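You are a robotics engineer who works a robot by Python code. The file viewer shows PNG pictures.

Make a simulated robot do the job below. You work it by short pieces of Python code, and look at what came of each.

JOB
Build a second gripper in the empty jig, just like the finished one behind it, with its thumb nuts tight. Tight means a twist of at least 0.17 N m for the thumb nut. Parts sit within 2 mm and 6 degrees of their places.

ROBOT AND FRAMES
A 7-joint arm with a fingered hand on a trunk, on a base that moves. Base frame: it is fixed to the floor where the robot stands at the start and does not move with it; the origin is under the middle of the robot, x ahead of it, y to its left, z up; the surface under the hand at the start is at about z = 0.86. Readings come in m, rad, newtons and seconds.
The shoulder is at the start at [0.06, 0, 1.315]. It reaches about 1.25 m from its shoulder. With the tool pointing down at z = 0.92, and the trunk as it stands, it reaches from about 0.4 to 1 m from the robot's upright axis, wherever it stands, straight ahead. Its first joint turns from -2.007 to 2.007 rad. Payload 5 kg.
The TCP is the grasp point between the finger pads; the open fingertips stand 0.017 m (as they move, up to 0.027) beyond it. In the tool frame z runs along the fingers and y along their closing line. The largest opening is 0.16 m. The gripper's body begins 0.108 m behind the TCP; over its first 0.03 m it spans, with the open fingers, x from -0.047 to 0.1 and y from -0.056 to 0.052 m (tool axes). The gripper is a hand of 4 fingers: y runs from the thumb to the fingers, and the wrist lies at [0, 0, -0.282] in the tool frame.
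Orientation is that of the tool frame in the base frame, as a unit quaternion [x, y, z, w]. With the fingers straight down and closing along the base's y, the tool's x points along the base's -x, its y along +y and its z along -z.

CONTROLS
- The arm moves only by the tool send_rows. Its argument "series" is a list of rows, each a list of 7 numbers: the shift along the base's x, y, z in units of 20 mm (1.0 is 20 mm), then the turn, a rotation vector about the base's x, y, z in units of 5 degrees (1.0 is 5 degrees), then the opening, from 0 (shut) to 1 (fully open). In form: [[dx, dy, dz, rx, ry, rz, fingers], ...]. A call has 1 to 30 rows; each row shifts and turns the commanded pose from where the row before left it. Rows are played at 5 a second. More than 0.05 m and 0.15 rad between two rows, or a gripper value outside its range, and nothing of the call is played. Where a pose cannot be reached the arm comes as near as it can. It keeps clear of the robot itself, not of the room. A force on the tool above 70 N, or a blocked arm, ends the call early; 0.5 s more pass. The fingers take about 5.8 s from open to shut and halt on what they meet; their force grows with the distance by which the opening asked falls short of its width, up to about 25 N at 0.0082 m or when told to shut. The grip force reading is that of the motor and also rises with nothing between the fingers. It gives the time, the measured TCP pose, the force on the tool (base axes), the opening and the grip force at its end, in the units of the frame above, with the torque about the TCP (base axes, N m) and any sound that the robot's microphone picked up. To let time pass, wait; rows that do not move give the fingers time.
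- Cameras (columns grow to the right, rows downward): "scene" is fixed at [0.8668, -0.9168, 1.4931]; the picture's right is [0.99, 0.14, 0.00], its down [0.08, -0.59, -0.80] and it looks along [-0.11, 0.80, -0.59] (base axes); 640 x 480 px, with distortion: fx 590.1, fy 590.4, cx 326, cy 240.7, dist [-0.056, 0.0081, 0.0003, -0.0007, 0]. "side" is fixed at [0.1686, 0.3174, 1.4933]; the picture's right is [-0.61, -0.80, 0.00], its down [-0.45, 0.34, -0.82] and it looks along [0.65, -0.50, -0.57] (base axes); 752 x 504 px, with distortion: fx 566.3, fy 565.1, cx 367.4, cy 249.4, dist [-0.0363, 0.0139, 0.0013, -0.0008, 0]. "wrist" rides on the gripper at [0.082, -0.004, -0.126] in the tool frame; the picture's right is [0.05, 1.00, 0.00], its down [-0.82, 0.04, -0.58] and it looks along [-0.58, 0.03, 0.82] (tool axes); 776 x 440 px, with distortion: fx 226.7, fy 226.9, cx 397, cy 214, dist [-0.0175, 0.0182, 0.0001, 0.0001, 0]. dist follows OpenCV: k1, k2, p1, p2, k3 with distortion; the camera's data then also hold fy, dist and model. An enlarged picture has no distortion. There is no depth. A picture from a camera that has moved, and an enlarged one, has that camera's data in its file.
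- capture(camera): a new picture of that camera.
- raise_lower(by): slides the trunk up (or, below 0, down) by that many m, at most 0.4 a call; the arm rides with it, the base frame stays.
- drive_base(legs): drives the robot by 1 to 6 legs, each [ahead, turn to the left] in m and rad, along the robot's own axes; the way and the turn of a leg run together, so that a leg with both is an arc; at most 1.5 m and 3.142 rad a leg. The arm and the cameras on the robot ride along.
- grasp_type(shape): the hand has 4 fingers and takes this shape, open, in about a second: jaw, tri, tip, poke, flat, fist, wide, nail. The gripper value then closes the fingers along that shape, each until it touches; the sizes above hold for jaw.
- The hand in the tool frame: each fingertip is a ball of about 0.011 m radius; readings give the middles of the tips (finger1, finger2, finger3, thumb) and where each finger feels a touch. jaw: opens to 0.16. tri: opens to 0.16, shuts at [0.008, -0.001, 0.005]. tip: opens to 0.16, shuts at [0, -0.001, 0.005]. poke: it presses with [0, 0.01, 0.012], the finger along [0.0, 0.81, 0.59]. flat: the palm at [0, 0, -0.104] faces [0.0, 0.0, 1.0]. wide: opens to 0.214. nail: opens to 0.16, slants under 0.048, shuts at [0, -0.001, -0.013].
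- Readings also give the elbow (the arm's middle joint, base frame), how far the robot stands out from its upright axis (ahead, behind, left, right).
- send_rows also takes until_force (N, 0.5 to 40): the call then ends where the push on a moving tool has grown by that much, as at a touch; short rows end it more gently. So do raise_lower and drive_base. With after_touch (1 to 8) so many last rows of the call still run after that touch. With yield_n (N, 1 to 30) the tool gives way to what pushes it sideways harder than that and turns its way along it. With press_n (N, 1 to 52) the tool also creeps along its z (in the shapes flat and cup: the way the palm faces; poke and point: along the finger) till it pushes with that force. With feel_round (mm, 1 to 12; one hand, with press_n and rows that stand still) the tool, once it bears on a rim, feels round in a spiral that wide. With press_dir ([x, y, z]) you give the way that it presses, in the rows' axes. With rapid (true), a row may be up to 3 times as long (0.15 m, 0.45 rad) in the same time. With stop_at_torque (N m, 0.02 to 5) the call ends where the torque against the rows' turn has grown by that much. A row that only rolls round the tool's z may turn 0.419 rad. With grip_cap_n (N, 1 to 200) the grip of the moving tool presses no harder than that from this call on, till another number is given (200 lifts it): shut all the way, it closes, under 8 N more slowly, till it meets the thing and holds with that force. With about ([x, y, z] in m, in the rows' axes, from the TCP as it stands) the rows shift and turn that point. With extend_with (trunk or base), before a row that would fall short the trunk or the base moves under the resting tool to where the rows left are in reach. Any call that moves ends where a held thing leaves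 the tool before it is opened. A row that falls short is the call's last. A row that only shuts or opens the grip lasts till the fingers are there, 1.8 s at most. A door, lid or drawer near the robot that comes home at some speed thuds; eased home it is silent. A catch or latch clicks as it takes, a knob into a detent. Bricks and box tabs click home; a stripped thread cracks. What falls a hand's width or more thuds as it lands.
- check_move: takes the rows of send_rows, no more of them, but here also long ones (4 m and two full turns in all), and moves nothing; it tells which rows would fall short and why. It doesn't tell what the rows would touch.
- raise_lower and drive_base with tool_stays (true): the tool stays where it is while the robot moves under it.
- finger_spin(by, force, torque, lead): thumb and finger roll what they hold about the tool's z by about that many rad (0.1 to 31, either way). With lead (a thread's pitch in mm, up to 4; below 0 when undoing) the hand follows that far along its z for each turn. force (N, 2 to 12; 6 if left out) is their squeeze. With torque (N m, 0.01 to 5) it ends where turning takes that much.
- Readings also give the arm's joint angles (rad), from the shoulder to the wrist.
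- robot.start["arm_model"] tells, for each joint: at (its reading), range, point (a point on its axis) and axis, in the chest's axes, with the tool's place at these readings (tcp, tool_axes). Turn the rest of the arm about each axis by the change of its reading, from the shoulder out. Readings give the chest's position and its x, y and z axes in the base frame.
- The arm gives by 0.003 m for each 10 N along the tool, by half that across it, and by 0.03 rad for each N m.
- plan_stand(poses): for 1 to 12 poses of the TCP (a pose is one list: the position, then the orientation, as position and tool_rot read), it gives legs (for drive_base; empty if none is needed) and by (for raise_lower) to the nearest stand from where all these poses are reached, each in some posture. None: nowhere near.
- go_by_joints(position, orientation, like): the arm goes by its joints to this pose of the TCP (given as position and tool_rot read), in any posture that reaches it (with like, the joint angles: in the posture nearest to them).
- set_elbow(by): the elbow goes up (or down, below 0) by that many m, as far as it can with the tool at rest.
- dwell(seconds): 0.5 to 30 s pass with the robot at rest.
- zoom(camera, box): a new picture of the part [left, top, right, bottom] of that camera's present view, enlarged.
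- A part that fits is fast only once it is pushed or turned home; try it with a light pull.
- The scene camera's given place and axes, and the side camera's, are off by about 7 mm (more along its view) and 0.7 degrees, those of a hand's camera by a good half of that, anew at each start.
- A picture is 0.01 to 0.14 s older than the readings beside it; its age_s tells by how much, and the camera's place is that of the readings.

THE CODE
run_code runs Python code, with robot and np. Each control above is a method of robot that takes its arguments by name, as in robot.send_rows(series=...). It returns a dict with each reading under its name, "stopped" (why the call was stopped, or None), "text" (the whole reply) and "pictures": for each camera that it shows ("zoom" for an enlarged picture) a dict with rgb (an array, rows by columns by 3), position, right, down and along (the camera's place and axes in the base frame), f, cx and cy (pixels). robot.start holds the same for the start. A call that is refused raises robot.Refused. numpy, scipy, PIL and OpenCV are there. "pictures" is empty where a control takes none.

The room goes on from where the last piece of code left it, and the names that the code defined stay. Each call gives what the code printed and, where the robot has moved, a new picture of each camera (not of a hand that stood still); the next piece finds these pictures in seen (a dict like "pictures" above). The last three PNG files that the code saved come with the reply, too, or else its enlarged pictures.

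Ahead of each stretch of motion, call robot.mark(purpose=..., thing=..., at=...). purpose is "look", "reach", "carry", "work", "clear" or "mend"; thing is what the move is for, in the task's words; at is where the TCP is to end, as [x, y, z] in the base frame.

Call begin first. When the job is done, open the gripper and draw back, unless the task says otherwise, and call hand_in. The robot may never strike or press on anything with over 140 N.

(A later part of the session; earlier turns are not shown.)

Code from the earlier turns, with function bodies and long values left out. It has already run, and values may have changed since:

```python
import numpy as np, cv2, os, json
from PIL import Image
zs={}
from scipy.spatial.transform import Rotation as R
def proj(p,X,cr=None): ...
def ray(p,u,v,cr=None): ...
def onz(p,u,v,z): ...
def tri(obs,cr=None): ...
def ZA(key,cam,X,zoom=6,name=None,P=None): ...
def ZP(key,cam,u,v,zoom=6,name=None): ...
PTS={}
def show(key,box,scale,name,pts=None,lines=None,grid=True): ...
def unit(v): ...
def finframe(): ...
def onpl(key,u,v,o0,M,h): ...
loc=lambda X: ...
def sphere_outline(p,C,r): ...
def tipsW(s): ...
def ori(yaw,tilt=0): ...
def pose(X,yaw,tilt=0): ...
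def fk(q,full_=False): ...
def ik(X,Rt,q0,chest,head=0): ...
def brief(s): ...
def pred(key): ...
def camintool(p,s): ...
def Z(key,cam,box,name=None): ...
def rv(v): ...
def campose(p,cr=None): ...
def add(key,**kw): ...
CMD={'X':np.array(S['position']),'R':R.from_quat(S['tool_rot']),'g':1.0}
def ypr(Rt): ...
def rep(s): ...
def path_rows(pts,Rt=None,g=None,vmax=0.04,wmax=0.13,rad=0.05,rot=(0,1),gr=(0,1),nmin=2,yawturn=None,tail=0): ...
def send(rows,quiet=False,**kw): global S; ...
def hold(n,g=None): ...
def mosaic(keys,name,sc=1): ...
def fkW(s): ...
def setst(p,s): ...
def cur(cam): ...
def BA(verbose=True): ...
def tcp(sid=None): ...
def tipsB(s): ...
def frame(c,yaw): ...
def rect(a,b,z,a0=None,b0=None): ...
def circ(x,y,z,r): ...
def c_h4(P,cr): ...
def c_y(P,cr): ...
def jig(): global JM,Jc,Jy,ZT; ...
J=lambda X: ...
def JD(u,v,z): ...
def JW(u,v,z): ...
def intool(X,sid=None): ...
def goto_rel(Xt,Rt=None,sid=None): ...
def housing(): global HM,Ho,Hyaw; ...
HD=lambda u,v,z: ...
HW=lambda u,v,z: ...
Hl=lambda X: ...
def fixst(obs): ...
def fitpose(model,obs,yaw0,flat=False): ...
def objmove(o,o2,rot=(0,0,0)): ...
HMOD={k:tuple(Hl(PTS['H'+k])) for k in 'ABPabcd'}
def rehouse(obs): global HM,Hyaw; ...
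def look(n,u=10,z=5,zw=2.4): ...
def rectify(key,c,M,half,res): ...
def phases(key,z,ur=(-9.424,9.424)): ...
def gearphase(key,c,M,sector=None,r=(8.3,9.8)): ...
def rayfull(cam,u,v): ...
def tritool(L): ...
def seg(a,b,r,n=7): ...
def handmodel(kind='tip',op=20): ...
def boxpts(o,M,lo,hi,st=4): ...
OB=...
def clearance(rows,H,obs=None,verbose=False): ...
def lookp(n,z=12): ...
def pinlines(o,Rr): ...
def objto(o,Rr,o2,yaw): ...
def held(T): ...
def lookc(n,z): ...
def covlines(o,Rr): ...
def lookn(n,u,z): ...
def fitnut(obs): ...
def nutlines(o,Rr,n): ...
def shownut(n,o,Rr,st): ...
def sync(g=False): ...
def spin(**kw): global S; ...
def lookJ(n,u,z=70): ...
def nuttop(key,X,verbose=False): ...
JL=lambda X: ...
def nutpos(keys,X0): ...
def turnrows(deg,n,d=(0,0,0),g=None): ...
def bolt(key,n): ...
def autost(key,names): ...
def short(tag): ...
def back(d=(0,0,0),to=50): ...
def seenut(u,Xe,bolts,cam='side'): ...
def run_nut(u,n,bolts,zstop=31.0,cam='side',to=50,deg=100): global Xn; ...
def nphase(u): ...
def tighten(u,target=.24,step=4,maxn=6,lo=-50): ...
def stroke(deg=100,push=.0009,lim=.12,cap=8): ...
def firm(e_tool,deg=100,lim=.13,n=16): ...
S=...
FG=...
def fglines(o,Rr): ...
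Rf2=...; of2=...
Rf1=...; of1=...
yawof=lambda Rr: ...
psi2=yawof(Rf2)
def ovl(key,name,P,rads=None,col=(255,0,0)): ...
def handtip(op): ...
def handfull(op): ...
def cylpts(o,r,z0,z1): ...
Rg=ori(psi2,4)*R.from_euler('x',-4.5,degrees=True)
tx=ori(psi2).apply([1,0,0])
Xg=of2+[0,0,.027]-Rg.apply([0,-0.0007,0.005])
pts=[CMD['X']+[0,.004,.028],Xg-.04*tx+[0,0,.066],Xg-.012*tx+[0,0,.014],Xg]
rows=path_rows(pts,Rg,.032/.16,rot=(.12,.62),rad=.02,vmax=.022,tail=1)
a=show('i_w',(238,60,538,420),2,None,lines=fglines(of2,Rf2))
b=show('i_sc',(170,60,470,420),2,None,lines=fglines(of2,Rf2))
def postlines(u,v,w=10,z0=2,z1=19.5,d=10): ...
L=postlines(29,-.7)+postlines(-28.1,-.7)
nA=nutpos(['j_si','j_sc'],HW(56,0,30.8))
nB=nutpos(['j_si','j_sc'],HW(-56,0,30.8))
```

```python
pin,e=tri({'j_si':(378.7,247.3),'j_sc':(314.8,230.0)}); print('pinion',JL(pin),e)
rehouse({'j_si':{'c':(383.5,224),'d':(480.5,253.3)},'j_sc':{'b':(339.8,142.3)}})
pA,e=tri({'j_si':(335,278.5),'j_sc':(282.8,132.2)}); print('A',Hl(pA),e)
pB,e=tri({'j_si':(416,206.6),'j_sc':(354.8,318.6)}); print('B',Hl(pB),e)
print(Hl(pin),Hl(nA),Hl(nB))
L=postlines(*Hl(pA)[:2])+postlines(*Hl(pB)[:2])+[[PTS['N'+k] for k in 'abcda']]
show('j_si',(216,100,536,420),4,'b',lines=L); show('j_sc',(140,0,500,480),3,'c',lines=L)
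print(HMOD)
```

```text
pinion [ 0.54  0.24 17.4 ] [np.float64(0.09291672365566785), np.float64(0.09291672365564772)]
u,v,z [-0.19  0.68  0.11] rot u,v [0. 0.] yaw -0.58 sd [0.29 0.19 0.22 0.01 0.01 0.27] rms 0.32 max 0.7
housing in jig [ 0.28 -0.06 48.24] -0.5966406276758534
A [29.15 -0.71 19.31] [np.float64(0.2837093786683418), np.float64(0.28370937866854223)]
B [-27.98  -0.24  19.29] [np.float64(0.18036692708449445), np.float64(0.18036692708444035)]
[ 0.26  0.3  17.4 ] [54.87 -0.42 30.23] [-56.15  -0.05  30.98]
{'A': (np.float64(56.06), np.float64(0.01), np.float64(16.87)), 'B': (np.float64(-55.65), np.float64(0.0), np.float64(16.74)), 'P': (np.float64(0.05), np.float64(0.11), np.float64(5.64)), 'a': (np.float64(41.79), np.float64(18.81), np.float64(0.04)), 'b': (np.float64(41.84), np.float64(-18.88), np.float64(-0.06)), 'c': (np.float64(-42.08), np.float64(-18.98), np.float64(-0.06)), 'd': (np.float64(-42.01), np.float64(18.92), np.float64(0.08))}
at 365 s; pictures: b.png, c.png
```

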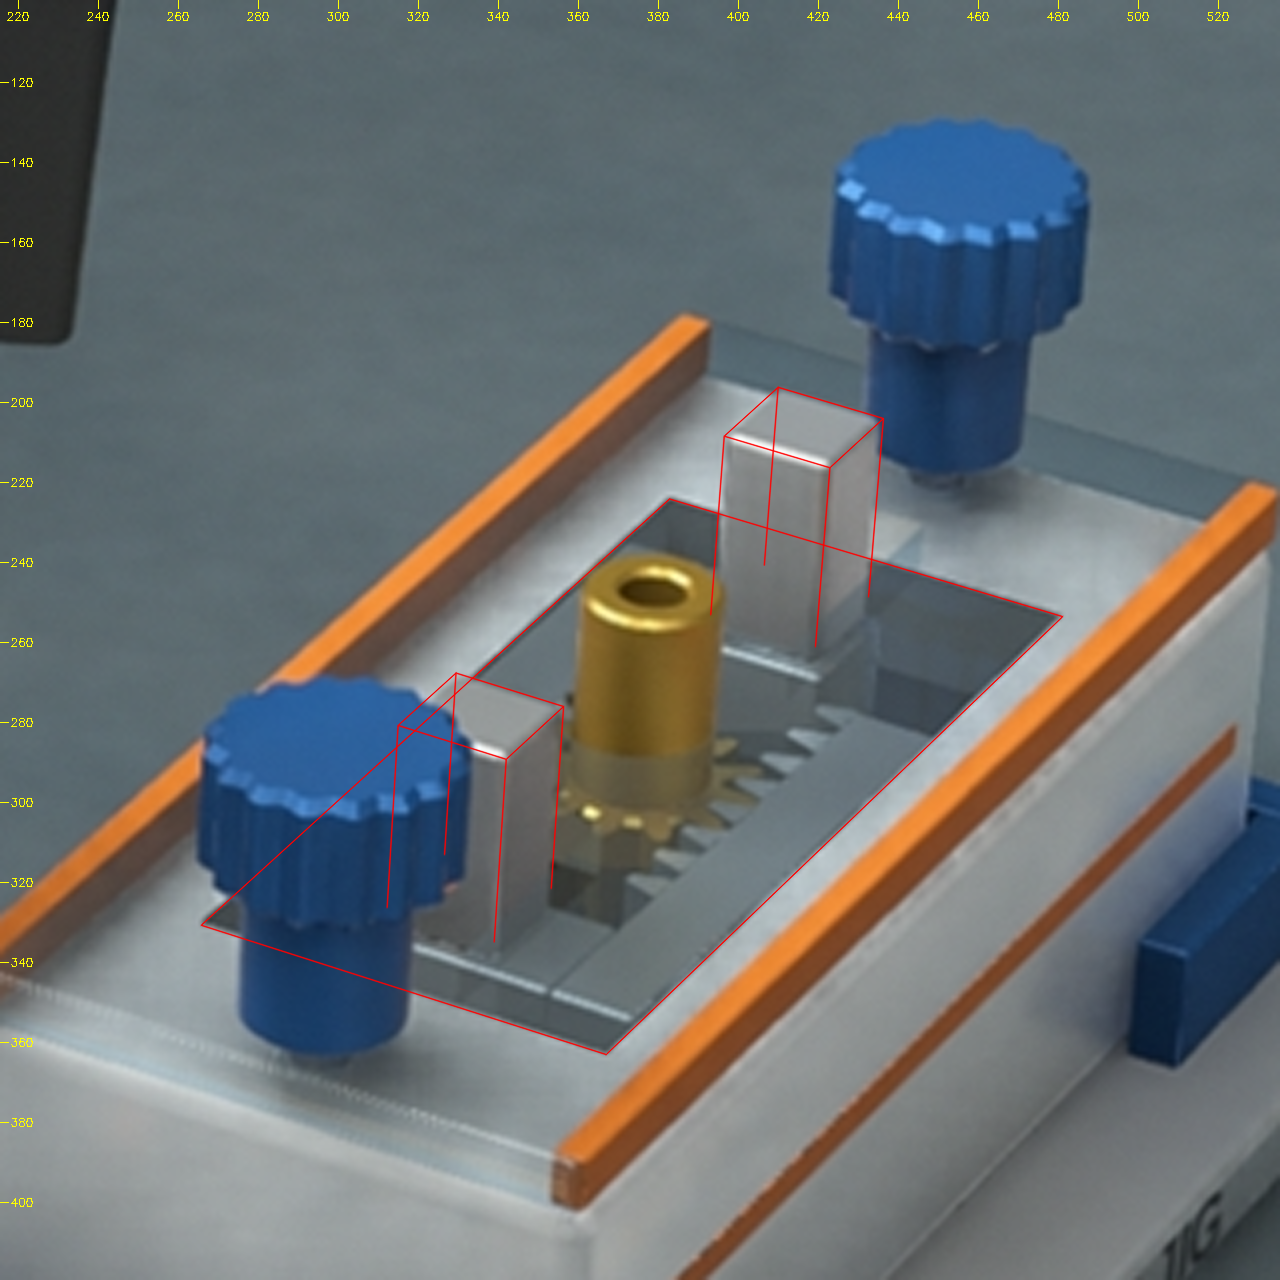

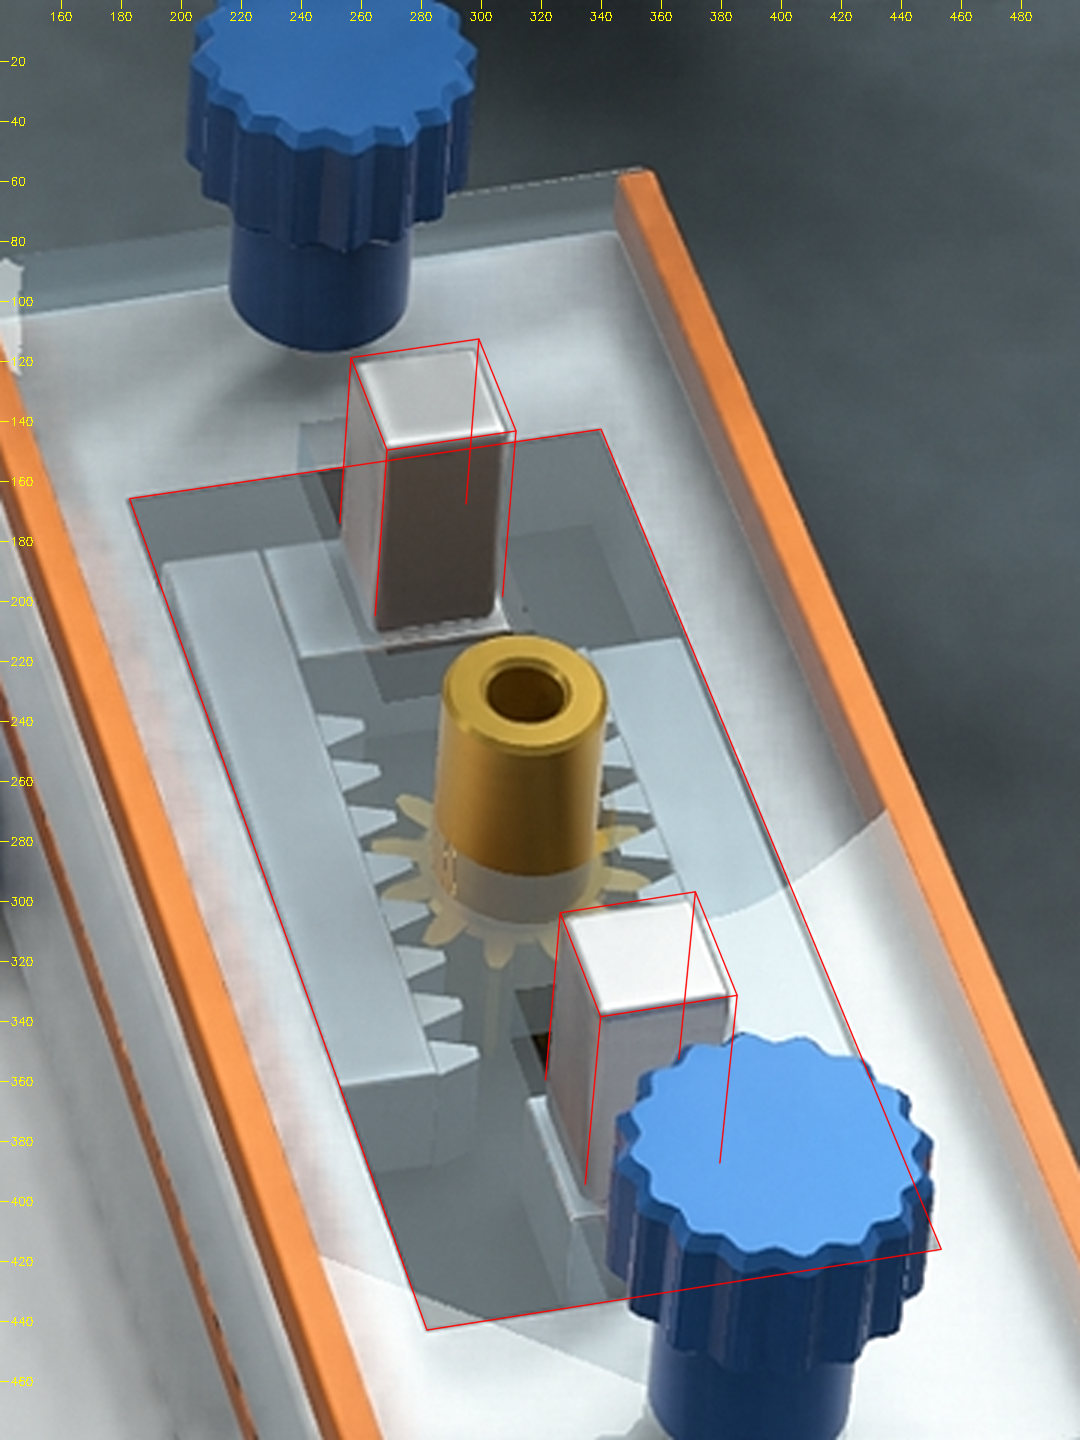

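```python
o=of2+[0,0,.001]; Rr=Rf2; Tf=(intool(o),tcp()[1].inv()*Rr)
Xc,Rc=objto(o,Rr,HW(29.15,-.6,23),180); print(Xc,ypr(Rc))
pts=[CMD['X']+[0,0,.012],CMD['X']+[-.004,-.012,.088],Xc+[0,0,.019],Xc]
rows=path_rows(pts,Rc,rot=(.12,.85),rad=.035,vmax=.025,tail=1)
clearance(rows,handtip(16),['finished','work','nutA'])
part=np.array([[*(Tf[0]+Tf[1].apply(np.array(FG[k])/1000)),0] for k in FG]); clearance(rows,part,['work','nutA'])
clearance(rows,handfull(16),['finished'])
```

```text
[ 0.8584 -0.3514  0.9629] [-70.69   4.02  -4.49]
finished [30 30 29 33 34 38 38 37 37 38 43 52 56 57]
work [38 40 45 60 76 73 66 60 52 43 35 27 20 20]
nutA [51 52 57 68 75 66 52 38 27 23 23 21 15 15]
table [ 17  27  45  67  84  96 101 102 102 102 101  92  84  84]
work [83 81 78 75 71 63 52 43 38 30 21 12  5  5]
nutA [92 91 87 83 74 62 47 31 16 11 10  7  9  9]
table [ 5 15 33 55 72 84 89 90 90 90 89 80 72 72]
finished [ 5  4  4  6 16 10  7  5  5  5 10 17 21 22]
table [ 17  27  45  67  84  96 101 102 102 102 101  92  84  84]
at 365 s; pictures: none, as the robot has not moved
```

```python
pts=[CMD['X']+[-.002,-.002,.012],CMD['X']+[-.022,-.022,.089],Xc+[0,0,.021],Xc]
rows=path_rows(pts,Rc,rot=(.12,.85),rad=.035,vmax=.025,tail=1)
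clearance(rows,handfull(16),['finished','work','nutA']); clearance(rows,part,['work','nutA'])
robot.mark(purpose='carry',thing='finger',at=[float(x) for x in Xc-[0,0,.017]])
send(rows,quiet=True); short('hover'); print(S['fingertips'],S.get('touch'))
def look3(tag,X,T=None,pose=None,L=()):
    ZA(tag+'_w','wrist',X,3); ZA(tag+'_si','side',X,6); ZA(tag+'_sc','scene',X,6)
    o,Rr=pose or held(T); view3(tag,o,Rr,L); return o,Rr
def view3(tag,o,Rr,L=()):
    LL=fglines(o,Rr)+[(l,(0,255,0)) for l in L]
    show(tag+'_w',(268,80,508,400),3,'a',lines=LL); show(tag+'_si',(276,102,476,402),4,'b',lines=LL); show(tag+'_sc',(200,40,440,420),3,'c',lines=LL)
o,Rr=look3('k',HW(29,0,45),Tf,L=postlines(29.15,-.6,9.6,2,19.3,9.6))
```

```text
finished [ 6  7 13 13 24 25 19 15 13 13 14 19 21 22]
work [38 36 38 49 63 70 65 59 54 44 36 27 20 20]
nutA [50 48 50 57 65 61 53 40 29 25 25 21 15 15]
table [ 16  27  44  65  81  94 101 103 104 104 102  92  84  84]
work [82 79 74 71 67 62 53 45 39 31 22 12  5  5]
nutA [91 87 81 76 67 56 44 29 15 13 11  7  9  9]
table [ 4 15 32 53 69 82 89 91 92 92 90 80 72 72]
hover t 368.0 J [29.24 -1.83 55.67] yaw -1.4 F [-0.   0.2 -1.4] T [0.01, 0.04, -0.02] open 0.0134 grip 20.0  []
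[[0.0304, 0.1077, -0.0019], [0.0004, 0.0149, 0.0055], [-0.0301, 0.0939, 0.0038], [0.0005, -0.018, 0.0019]] [None, [-0.0002, 0.0077, 0.0044], None, [0.0001, -0.0097, 0.0036]]
held at [29.25 -1.5  23.74] rot u,v [ 0.12 -0.14] yaw 179.85
at 368 s; pictures: scene, wrist, side, a.png, b.png, c.png
```

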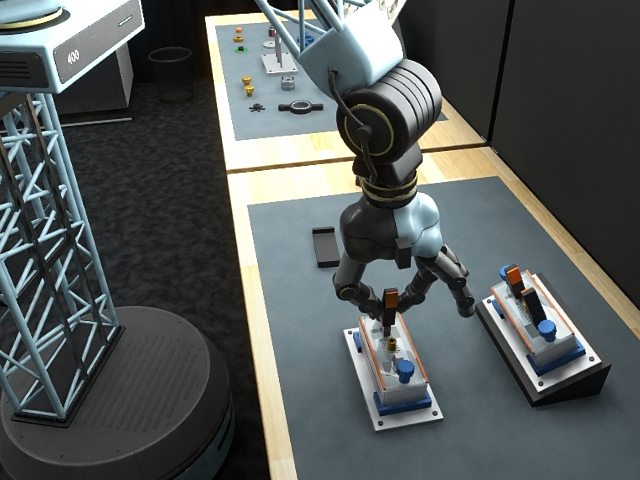

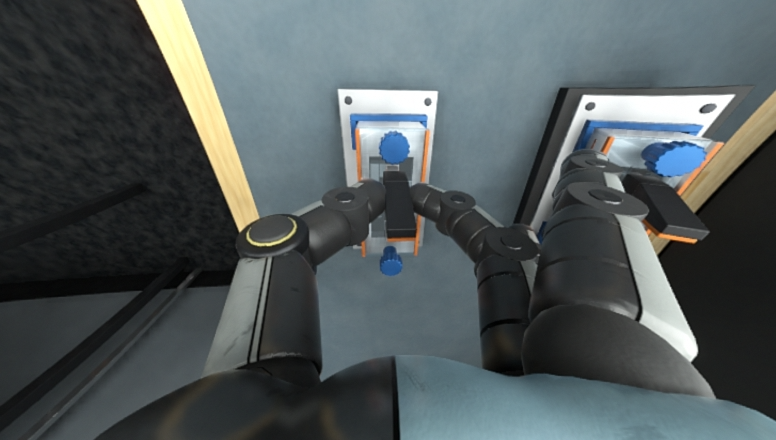

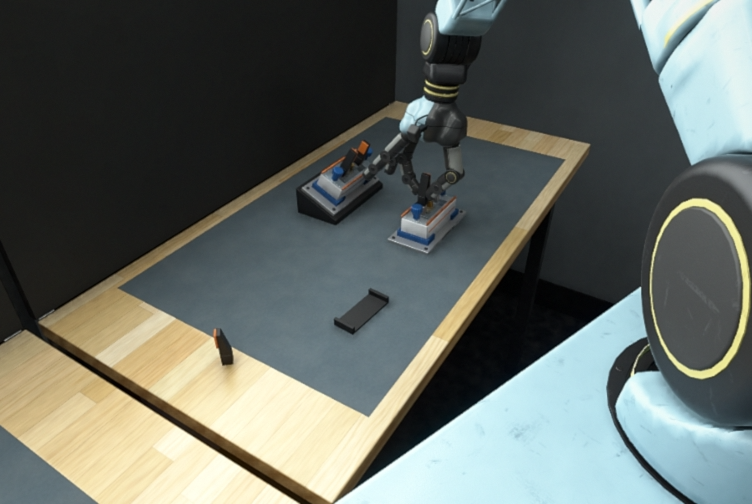

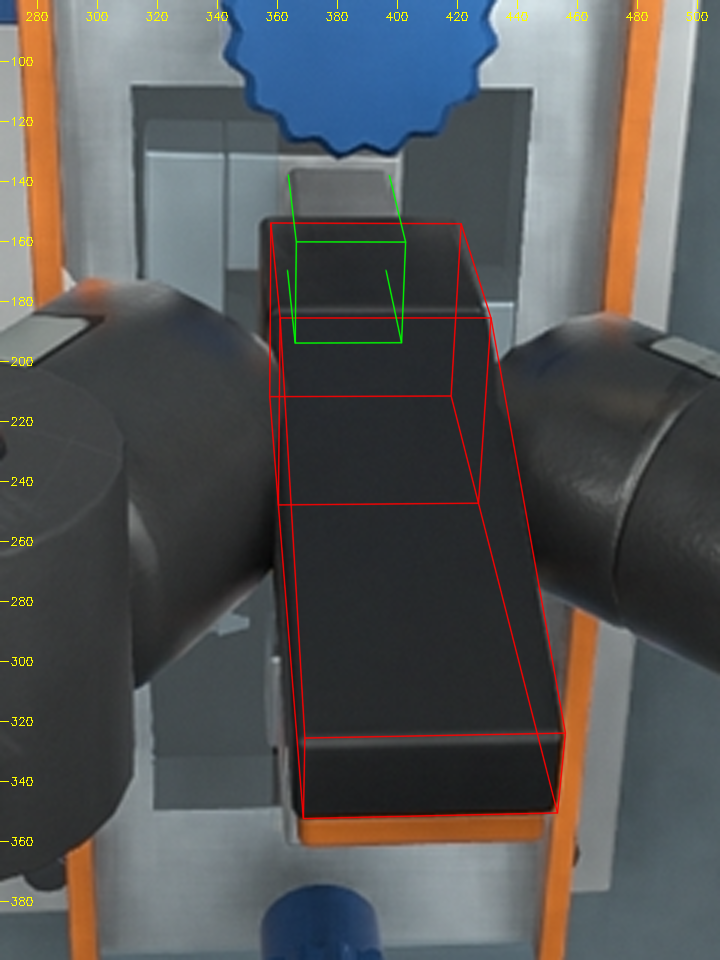

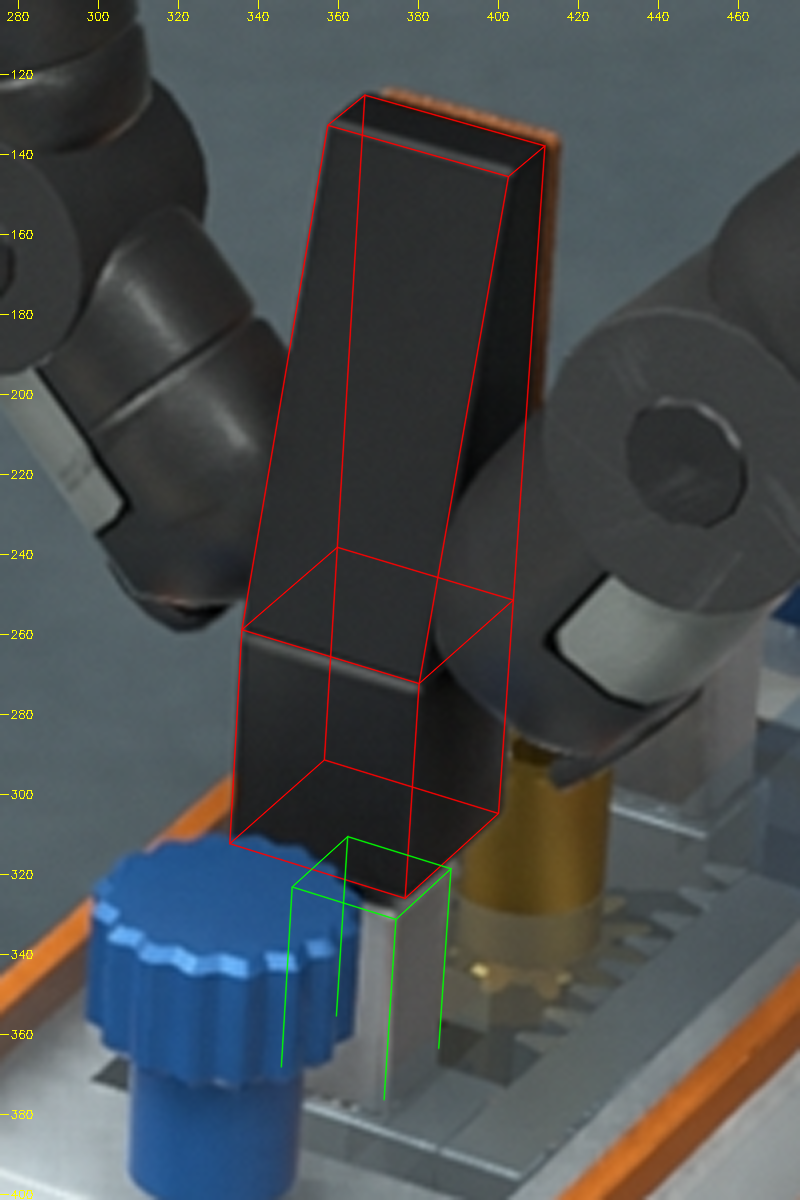

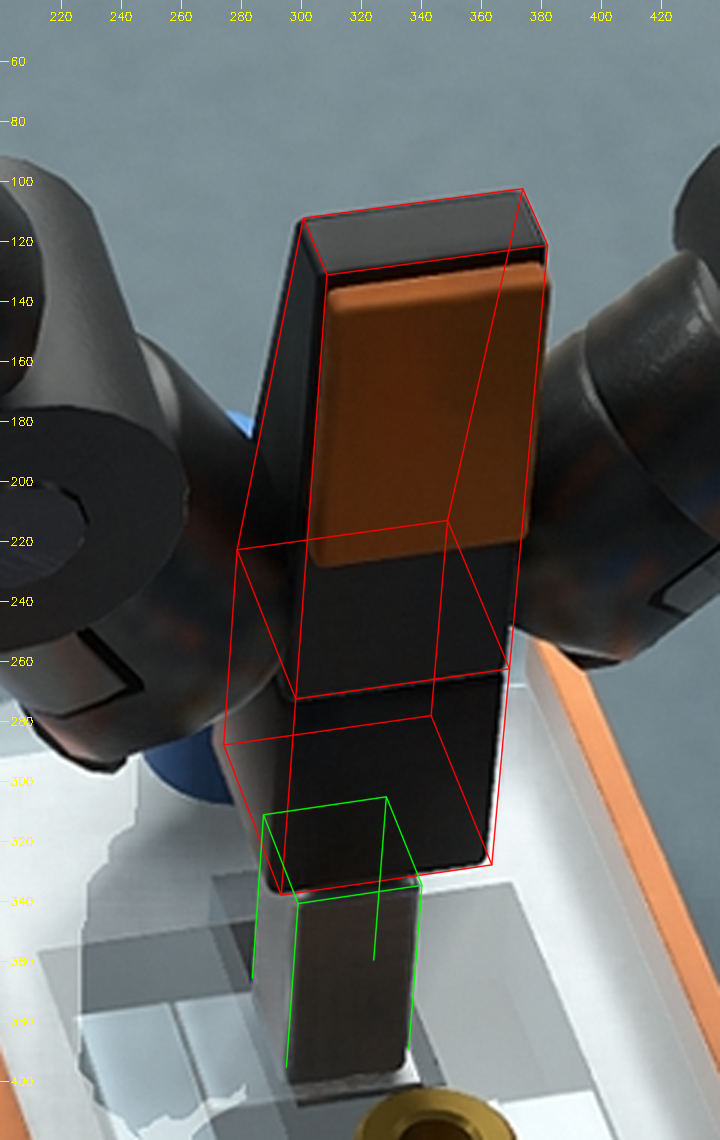

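```python
fixst({'k_w':{'Na':(311.5,108.3),'Nb':(445,109),'Nd':(318.7,349.3)}})
o,Rr=fitpose(FG,{'k_si':{'tbr':(402.8,144.5),'tbl':(357.5,131.5),'tfr':(411.5,137),'sbr':(380.5,273.5),'sbl':(336,260),'bbr':(377.5,327),'bfr':(400.5,305.5)},
 'k_sc':{'tbr':(298.5,112.5),'tbl':(372.5,103),'tfl':(381,121.5),'tfr':(307,131.5),'sfr':(296,273),'sfl':(367.5,263),'bfr':(291,338),'bfl':(361.5,328),'bbr':(271.5,288)},
 'k_w':{'bbr':(354.5,152),'bbl':(420,152.5),'tbr':(367,326),'tbl':(455.5,324),'tfr':(367,353),'tfl':(453,351)}},180)
Tf=(intool(o),tcp()[1].inv()*Rr); print(Tf[0]*1000)
LA=postlines(29.15,-.5,9.6,2,19.3,9.6); view3('k',o,Rr,LA)
```

```text
station [-0.1   0.08  0.17] [-0.  0.  0.] res [-0.2 -0.1  0.1  0.   0.1  0.1]
u,v,z [29.52 -1.04 23.72] rot u,v [ 0.32 -0.46] yaw 179.98 sd [0.13 0.09 0.08 0.12 0.15 0.38] rms 0.69 max 1.6
[-1.5989 -2.5249 31.6646]
at 368 s; pictures: a.png, b.png, c.png
```

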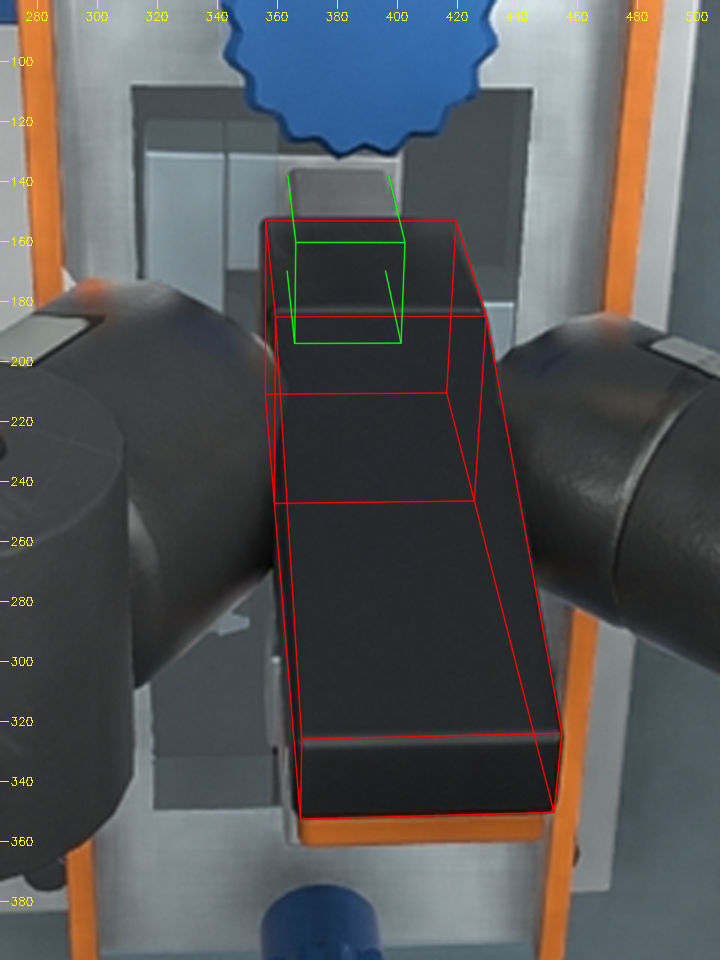

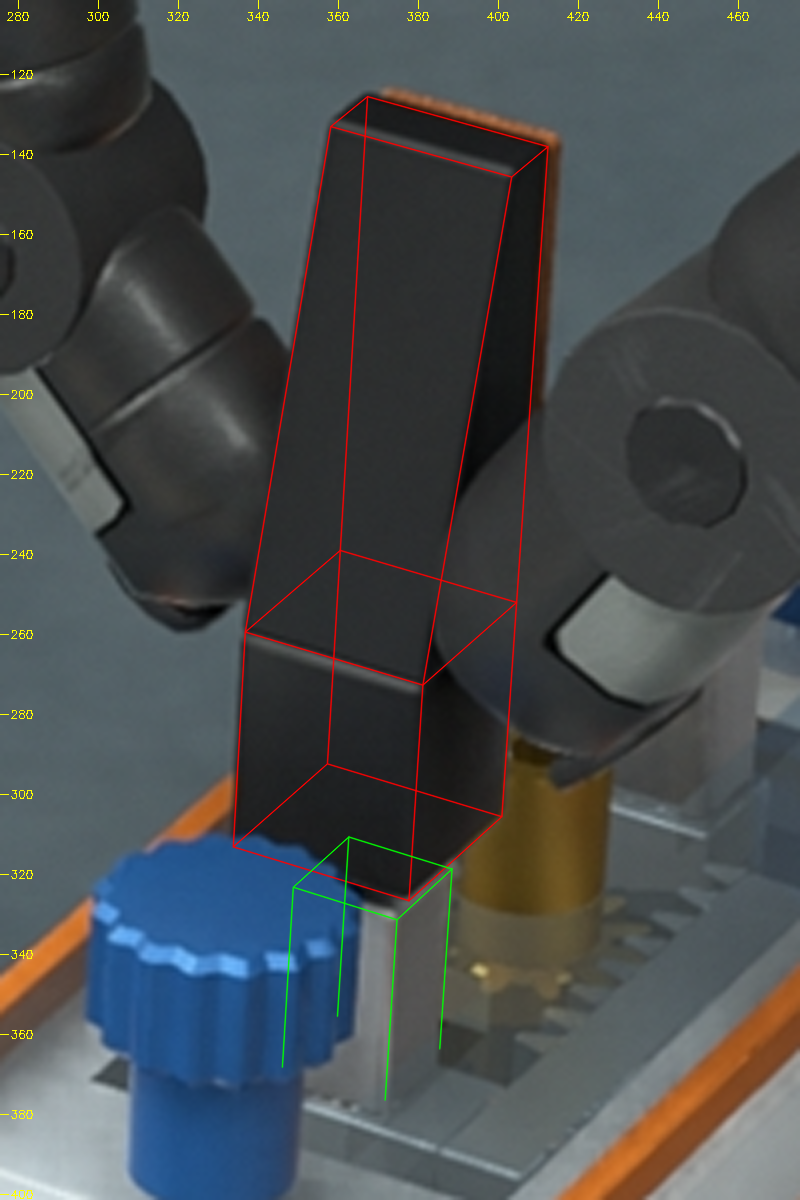

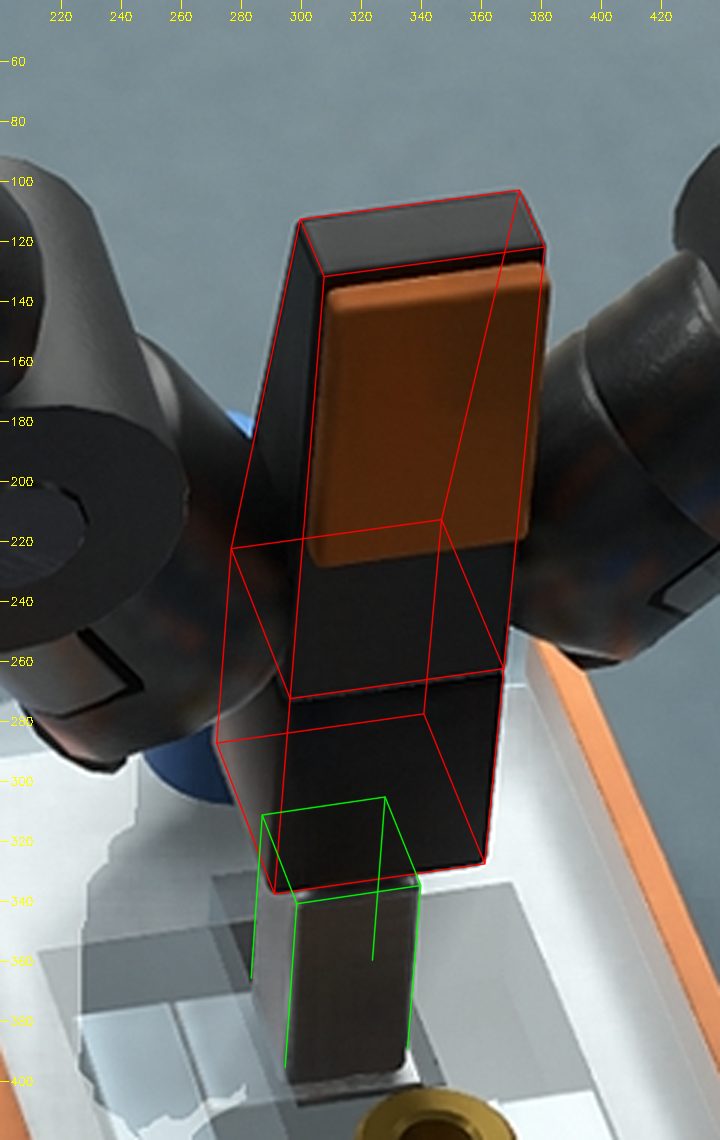

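```python
Xc,Rc=objto(o,Rr,HW(29.25,-.5,21),180)
rows=path_rows([Xc],Rc,nmin=2)+[[0,0,-.003/.02,0,0,0,0.]]*6
send(rows,quiet=True,until_force=5); short('down'); print(S['text'][:400])
o,Rr=look3('l',HW(29,0,35),Tf,L=LA)
```

```text
down t 370.4 J [29.58 -0.04 38.77] yaw -1.3 F [0.5 0.3 2.7] T [0.02, 0.03, 0.0] open 0.0136 grip 19.7 stopped in row 8: the force on the tool changed by as much as was asked; the commanded pose now lies on the row's line, as far along as the tool got ['heard: snap']
time: 370.4
position: [0.857, -0.3508, 0.9476]
tool_rot: [0.579, 0.813, 0.052, -0.001]
wrist_force: [-0.5, 0.4, 2.7]
wrist_torque: [0.02, 0.03, 0.0]
opening: 0.0136
finger_force: 19.7
shape: tip
fingertips: [[0.0304, 0.1077, -0.0019], [0.0004, 0.0149, 0.0055], [-0.0301, 0.0939, 0.0038], [0.0005, -0.018, 0.0019]]
touch: [-, [0.0004, 0.0076, 0.0054], -, [0.0001, -0.0095, 0.0033]]
joint angles: [0.68
held at [29.49  0.18  6.1 ] rot u,v [-0.19  0.15] yaw -179.99
at 370 s; pictures: scene, wrist, side, a.png, b.png, c.png
```

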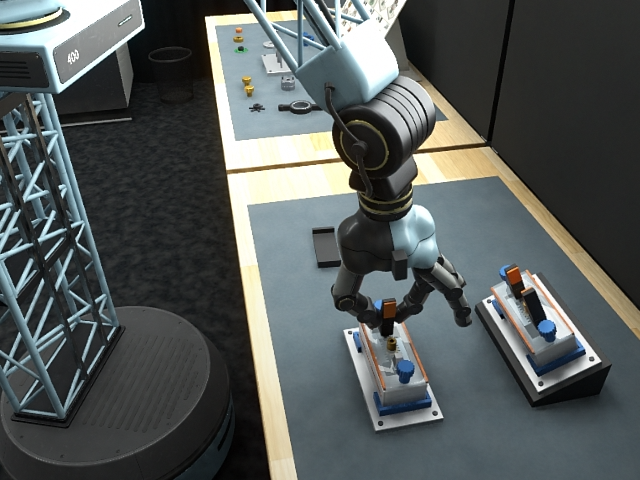

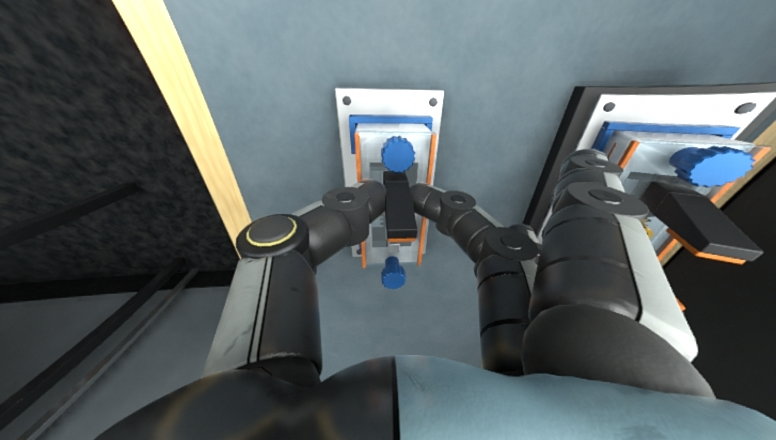

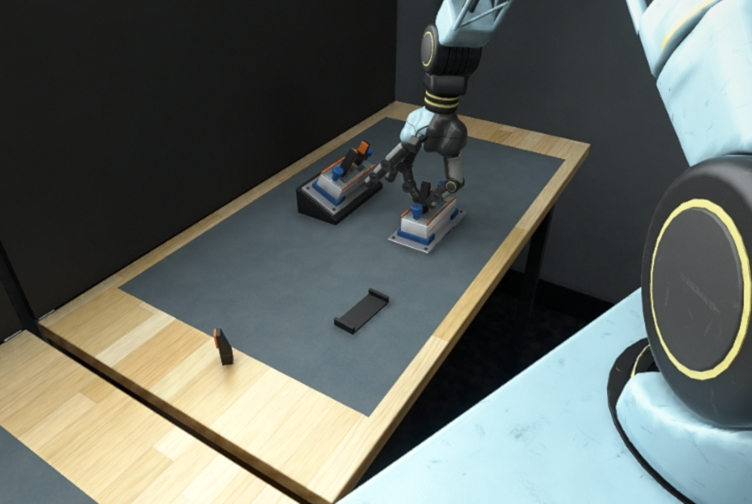

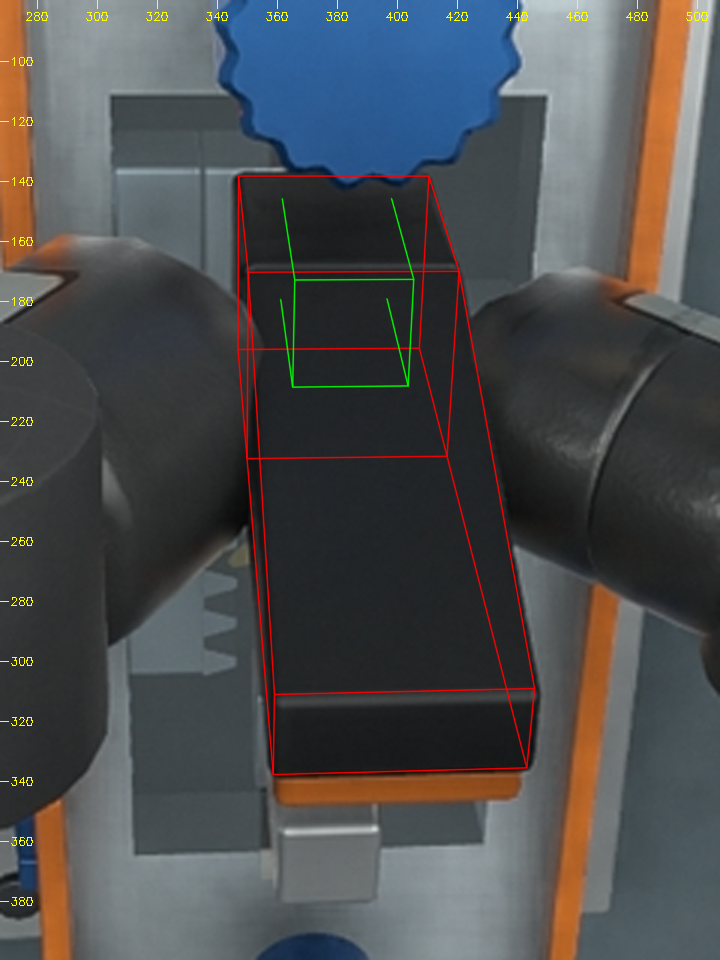

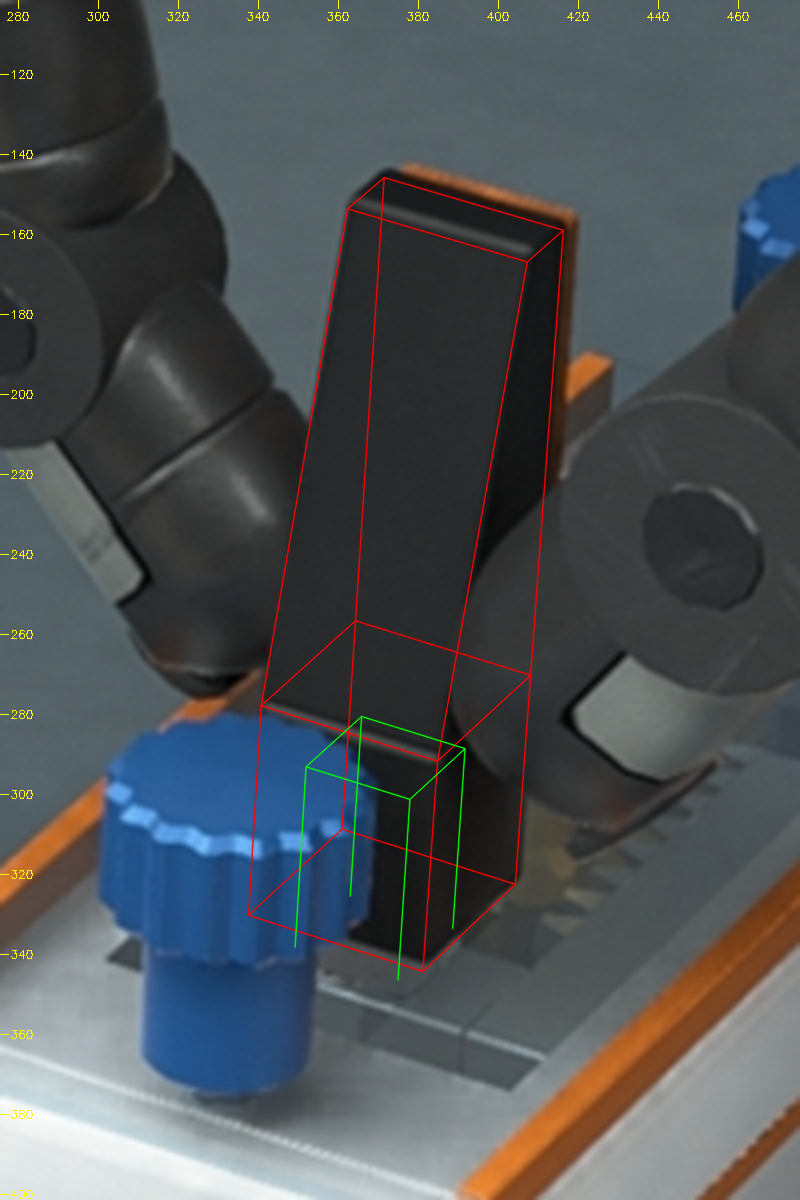

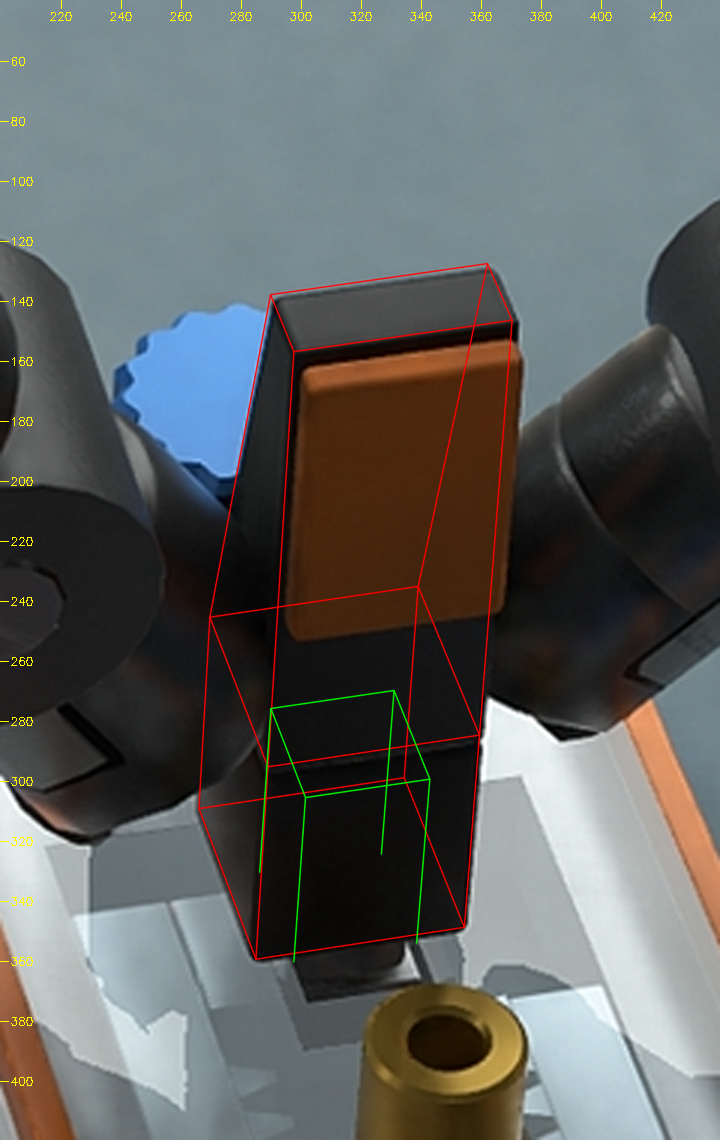

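```python
o,Rr=fitpose(FG,{'l_si':{'tbr':(408,164.5),'tbl':(362.5,151.5),'tfr':(416.5,157),'sbr':(385,291),'bbr':(382,343),'bfr':(405.5,321.5)},
 'l_sc':{'tbr':(290.5,138.5),'tbl':(363.5,128),'tfl':(372,147),'tfr':(298.5,157.5),'sfr':(289.5,296),'sfl':(360.5,286),'bfr':(285,360),'bfl':(355,349.5),'bbr':(265.5,309.5)}},180)
print(CMD['X'],S['position'])
robot.mark(purpose='work',thing='finger',at=[float(x) for x in CMD['X']+[0,0,.002]])
send([[0,0,.001/.02,0,0,0,0.]]*2+hold(3),quiet=True); short('pull'); print(S.get('mean force'))
ZA('m_si','side',HW(29,0,35),6); ZA('m_sc','scene',HW(29,0,35),6)
def shift(k1,k2,box):
    l,t,r,b=box; A=cv2.cvtColor(zs[k1]['rgb'],cv2.COLOR_RGB2GRAY).astype(np.float32); B=cv2.cvtColor(zs[k2]['rgb'],cv2.COLOR_RGB2GRAY).astype(np.float32)
    m=14; res=cv2.matchTemplate(B[t-m:b+m,l-m:r+m],A[t:b,l:r],cv2.TM_CCOEFF_NORMED); y,x=np.unravel_index(res.argmax(),res.shape)
    f=lambda a,b,c:.5*(a-c)/(a-2*b+c)
    return np.round([x-m+f(*res[y,x-1:x+2]),y-m+f(*res[y-1:y+2,x]),res.max()],2)
print('finger',shift('l_sc','m_sc',(295,125,380,175)),'pinion',shift('l_sc','m_sc',(320,365,380,410)),'nutA side',shift('l_si','m_si',(298,300,350,375)),'rack side',shift('l_si','m_si',(360,349,400,364)),'finger side',shift('l_si','m_si',(360,138,425,175)))
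```

```text
u,v,z [28.98  0.25  6.38] rot u,v [0.02 0.07] yaw 179.94 sd [0.17 0.11 0.11 0.14 0.19 0.5 ] rms 0.38 max 0.8
[ 0.857  -0.3508  0.9476] [0.857, -0.3508, 0.9476]
pull t 371.5 J [28.92 -0.97 39.47] yaw -1.4 F [ 0.4  0.9 -3.6] T [-0.02, 0.02, -0.03] open 0.0133 grip 20.2  []
[-0.65, 0.43, -3.33]
finger [-1.08 -3.43  0.98] pinion [ 0.86 -0.34  0.96] nutA side [-0.   -0.03  1.  ] rack side [-1.18  0.05  0.95] finger side [-0.75 -0.19  0.99]
at 372 s; pictures: scene, wrist, side, 569_zoom.png, 570_zoom.png
```

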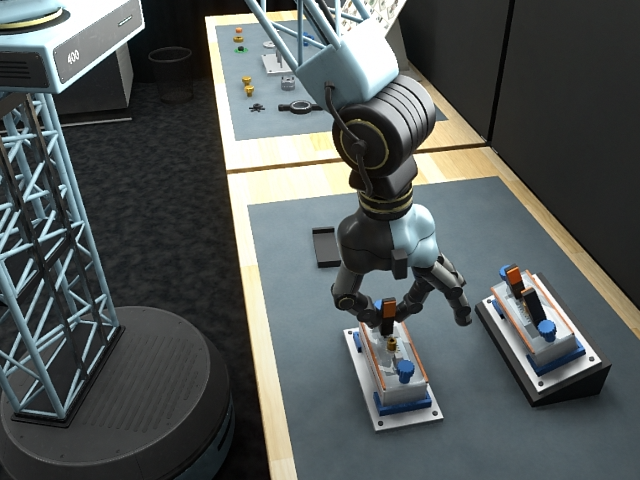

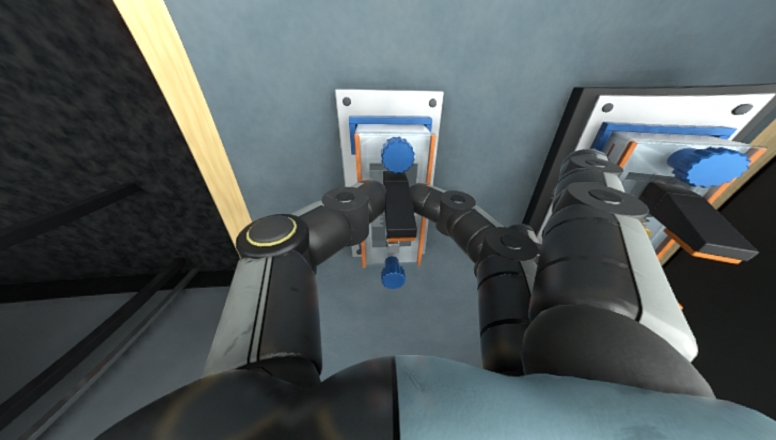

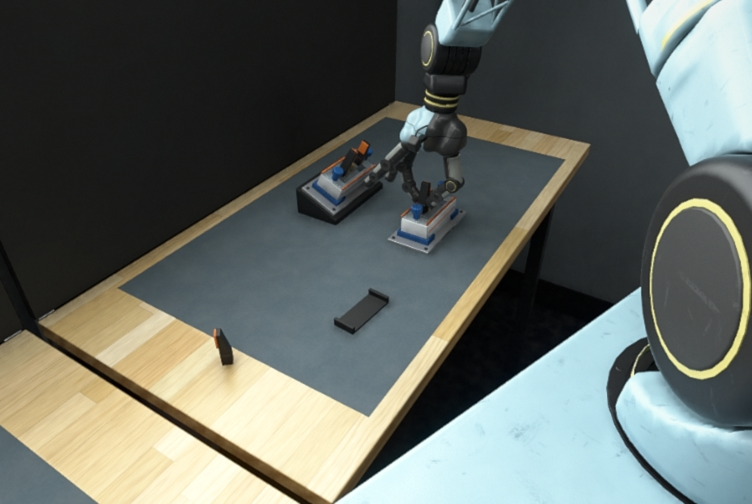

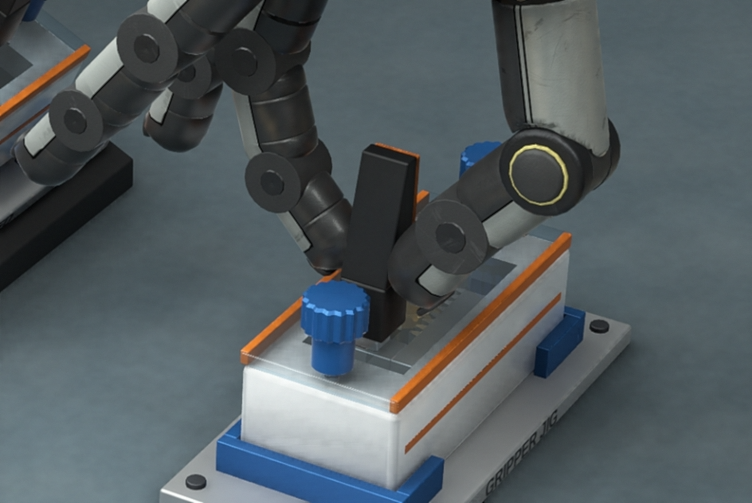

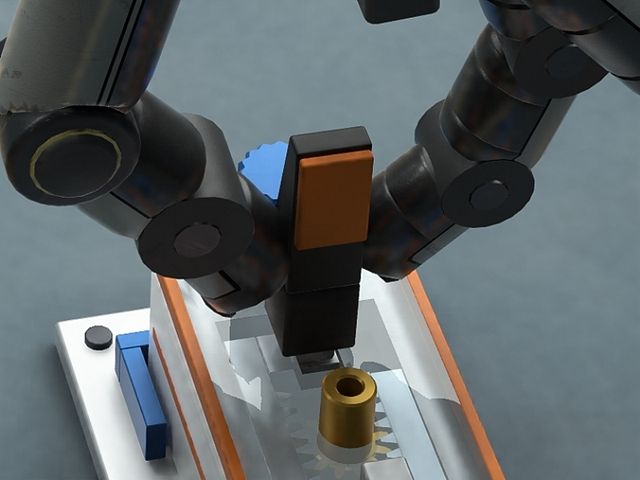

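```python
ZA('g1_si','side',of1+[0,0,.03],6); ZA('g1_sc','scene',of1+[0,0,.03],6)
show('g1_si',(276,102,476,402),3,'a',lines=fglines(of1,Rf1))
def fgpts(o,Rr):
    g=np.array([[x,y,z] for z in np.linspace(0,61.2,21) for x in np.linspace(-8.1+max(0,z-20)*10/41.2,8.1+(3 if z>34 else 0),6) for y in np.linspace(-8.1,8.1,6)]); return o+Rr.apply(g/1000)
OB['fA']=fgpts(o,Rr); OB['f1']=fgpts(of1,Rf1)
psi1=yawof(Rf1)-180; Rg=ori(psi1,4)*R.from_euler('x',-4.5,degrees=True); tx=ori(psi1).apply([1,0,0])
Xg=of1+[0,0,.027]-Rg.apply([0,-0.0007,0.005])
g0=CMD['g']; CMD['g']=.032/.16
pts=[CMD['X']+HD(22,0,26),CMD['X']+HD(130,18,30),Xg-.06*tx+[0,0,.055],Xg-.012*tx+[0,0,.012],Xg]
rows=path_rows(pts,Rg,.032/.16,rot=(.12,.78),rad=.04,vmax=.035,tail=1)
clearance(rows,handfull(31),['finished','f1','fA','work','nutA']); CMD['g']=g0
print(np.round(np.linalg.norm(np.array(rows)[:,:3],axis=1)*20))
print(robot.check_move(series=rows)['text'])
```

```text
finished [ 25  19  21  32  54  73  87 103 122 144 168 193 216 238 254 263 269 271]
f1 [399 389 364 337 310 280 251 224 200 165 132 101  72  43  16   5   5   5]
fA [  5   8  28  58  85 103 123 145 168 189 210 233 260 290 318 340 353 358]
work [ 14  22  38  53  76  86 102 120 141 163 183 205 231 260 287 307 319 324]
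nutA [ 11  11  20  37  62  85 102 121 142 165 185 208 233 263 292 314 327 333]
table [70 81 91 95 96 94 90 87 83 79 76 72 68 56 35 19 11 11]
[12. 23. 34. 35. 34. 34. 35. 35. 35. 35. 35. 35. 34. 34. 34. 23. 12.  0.]
every row is in reach
fingertips at the last pose, as now bent (base frame): [[0.888, 0.093, 0.904], [0.793, 0.109, 0.887], [0.849, 0.046, 0.893], [0.763, 0.124, 0.888]]
at 372 s; pictures: scene, wrist, side, a.png
```

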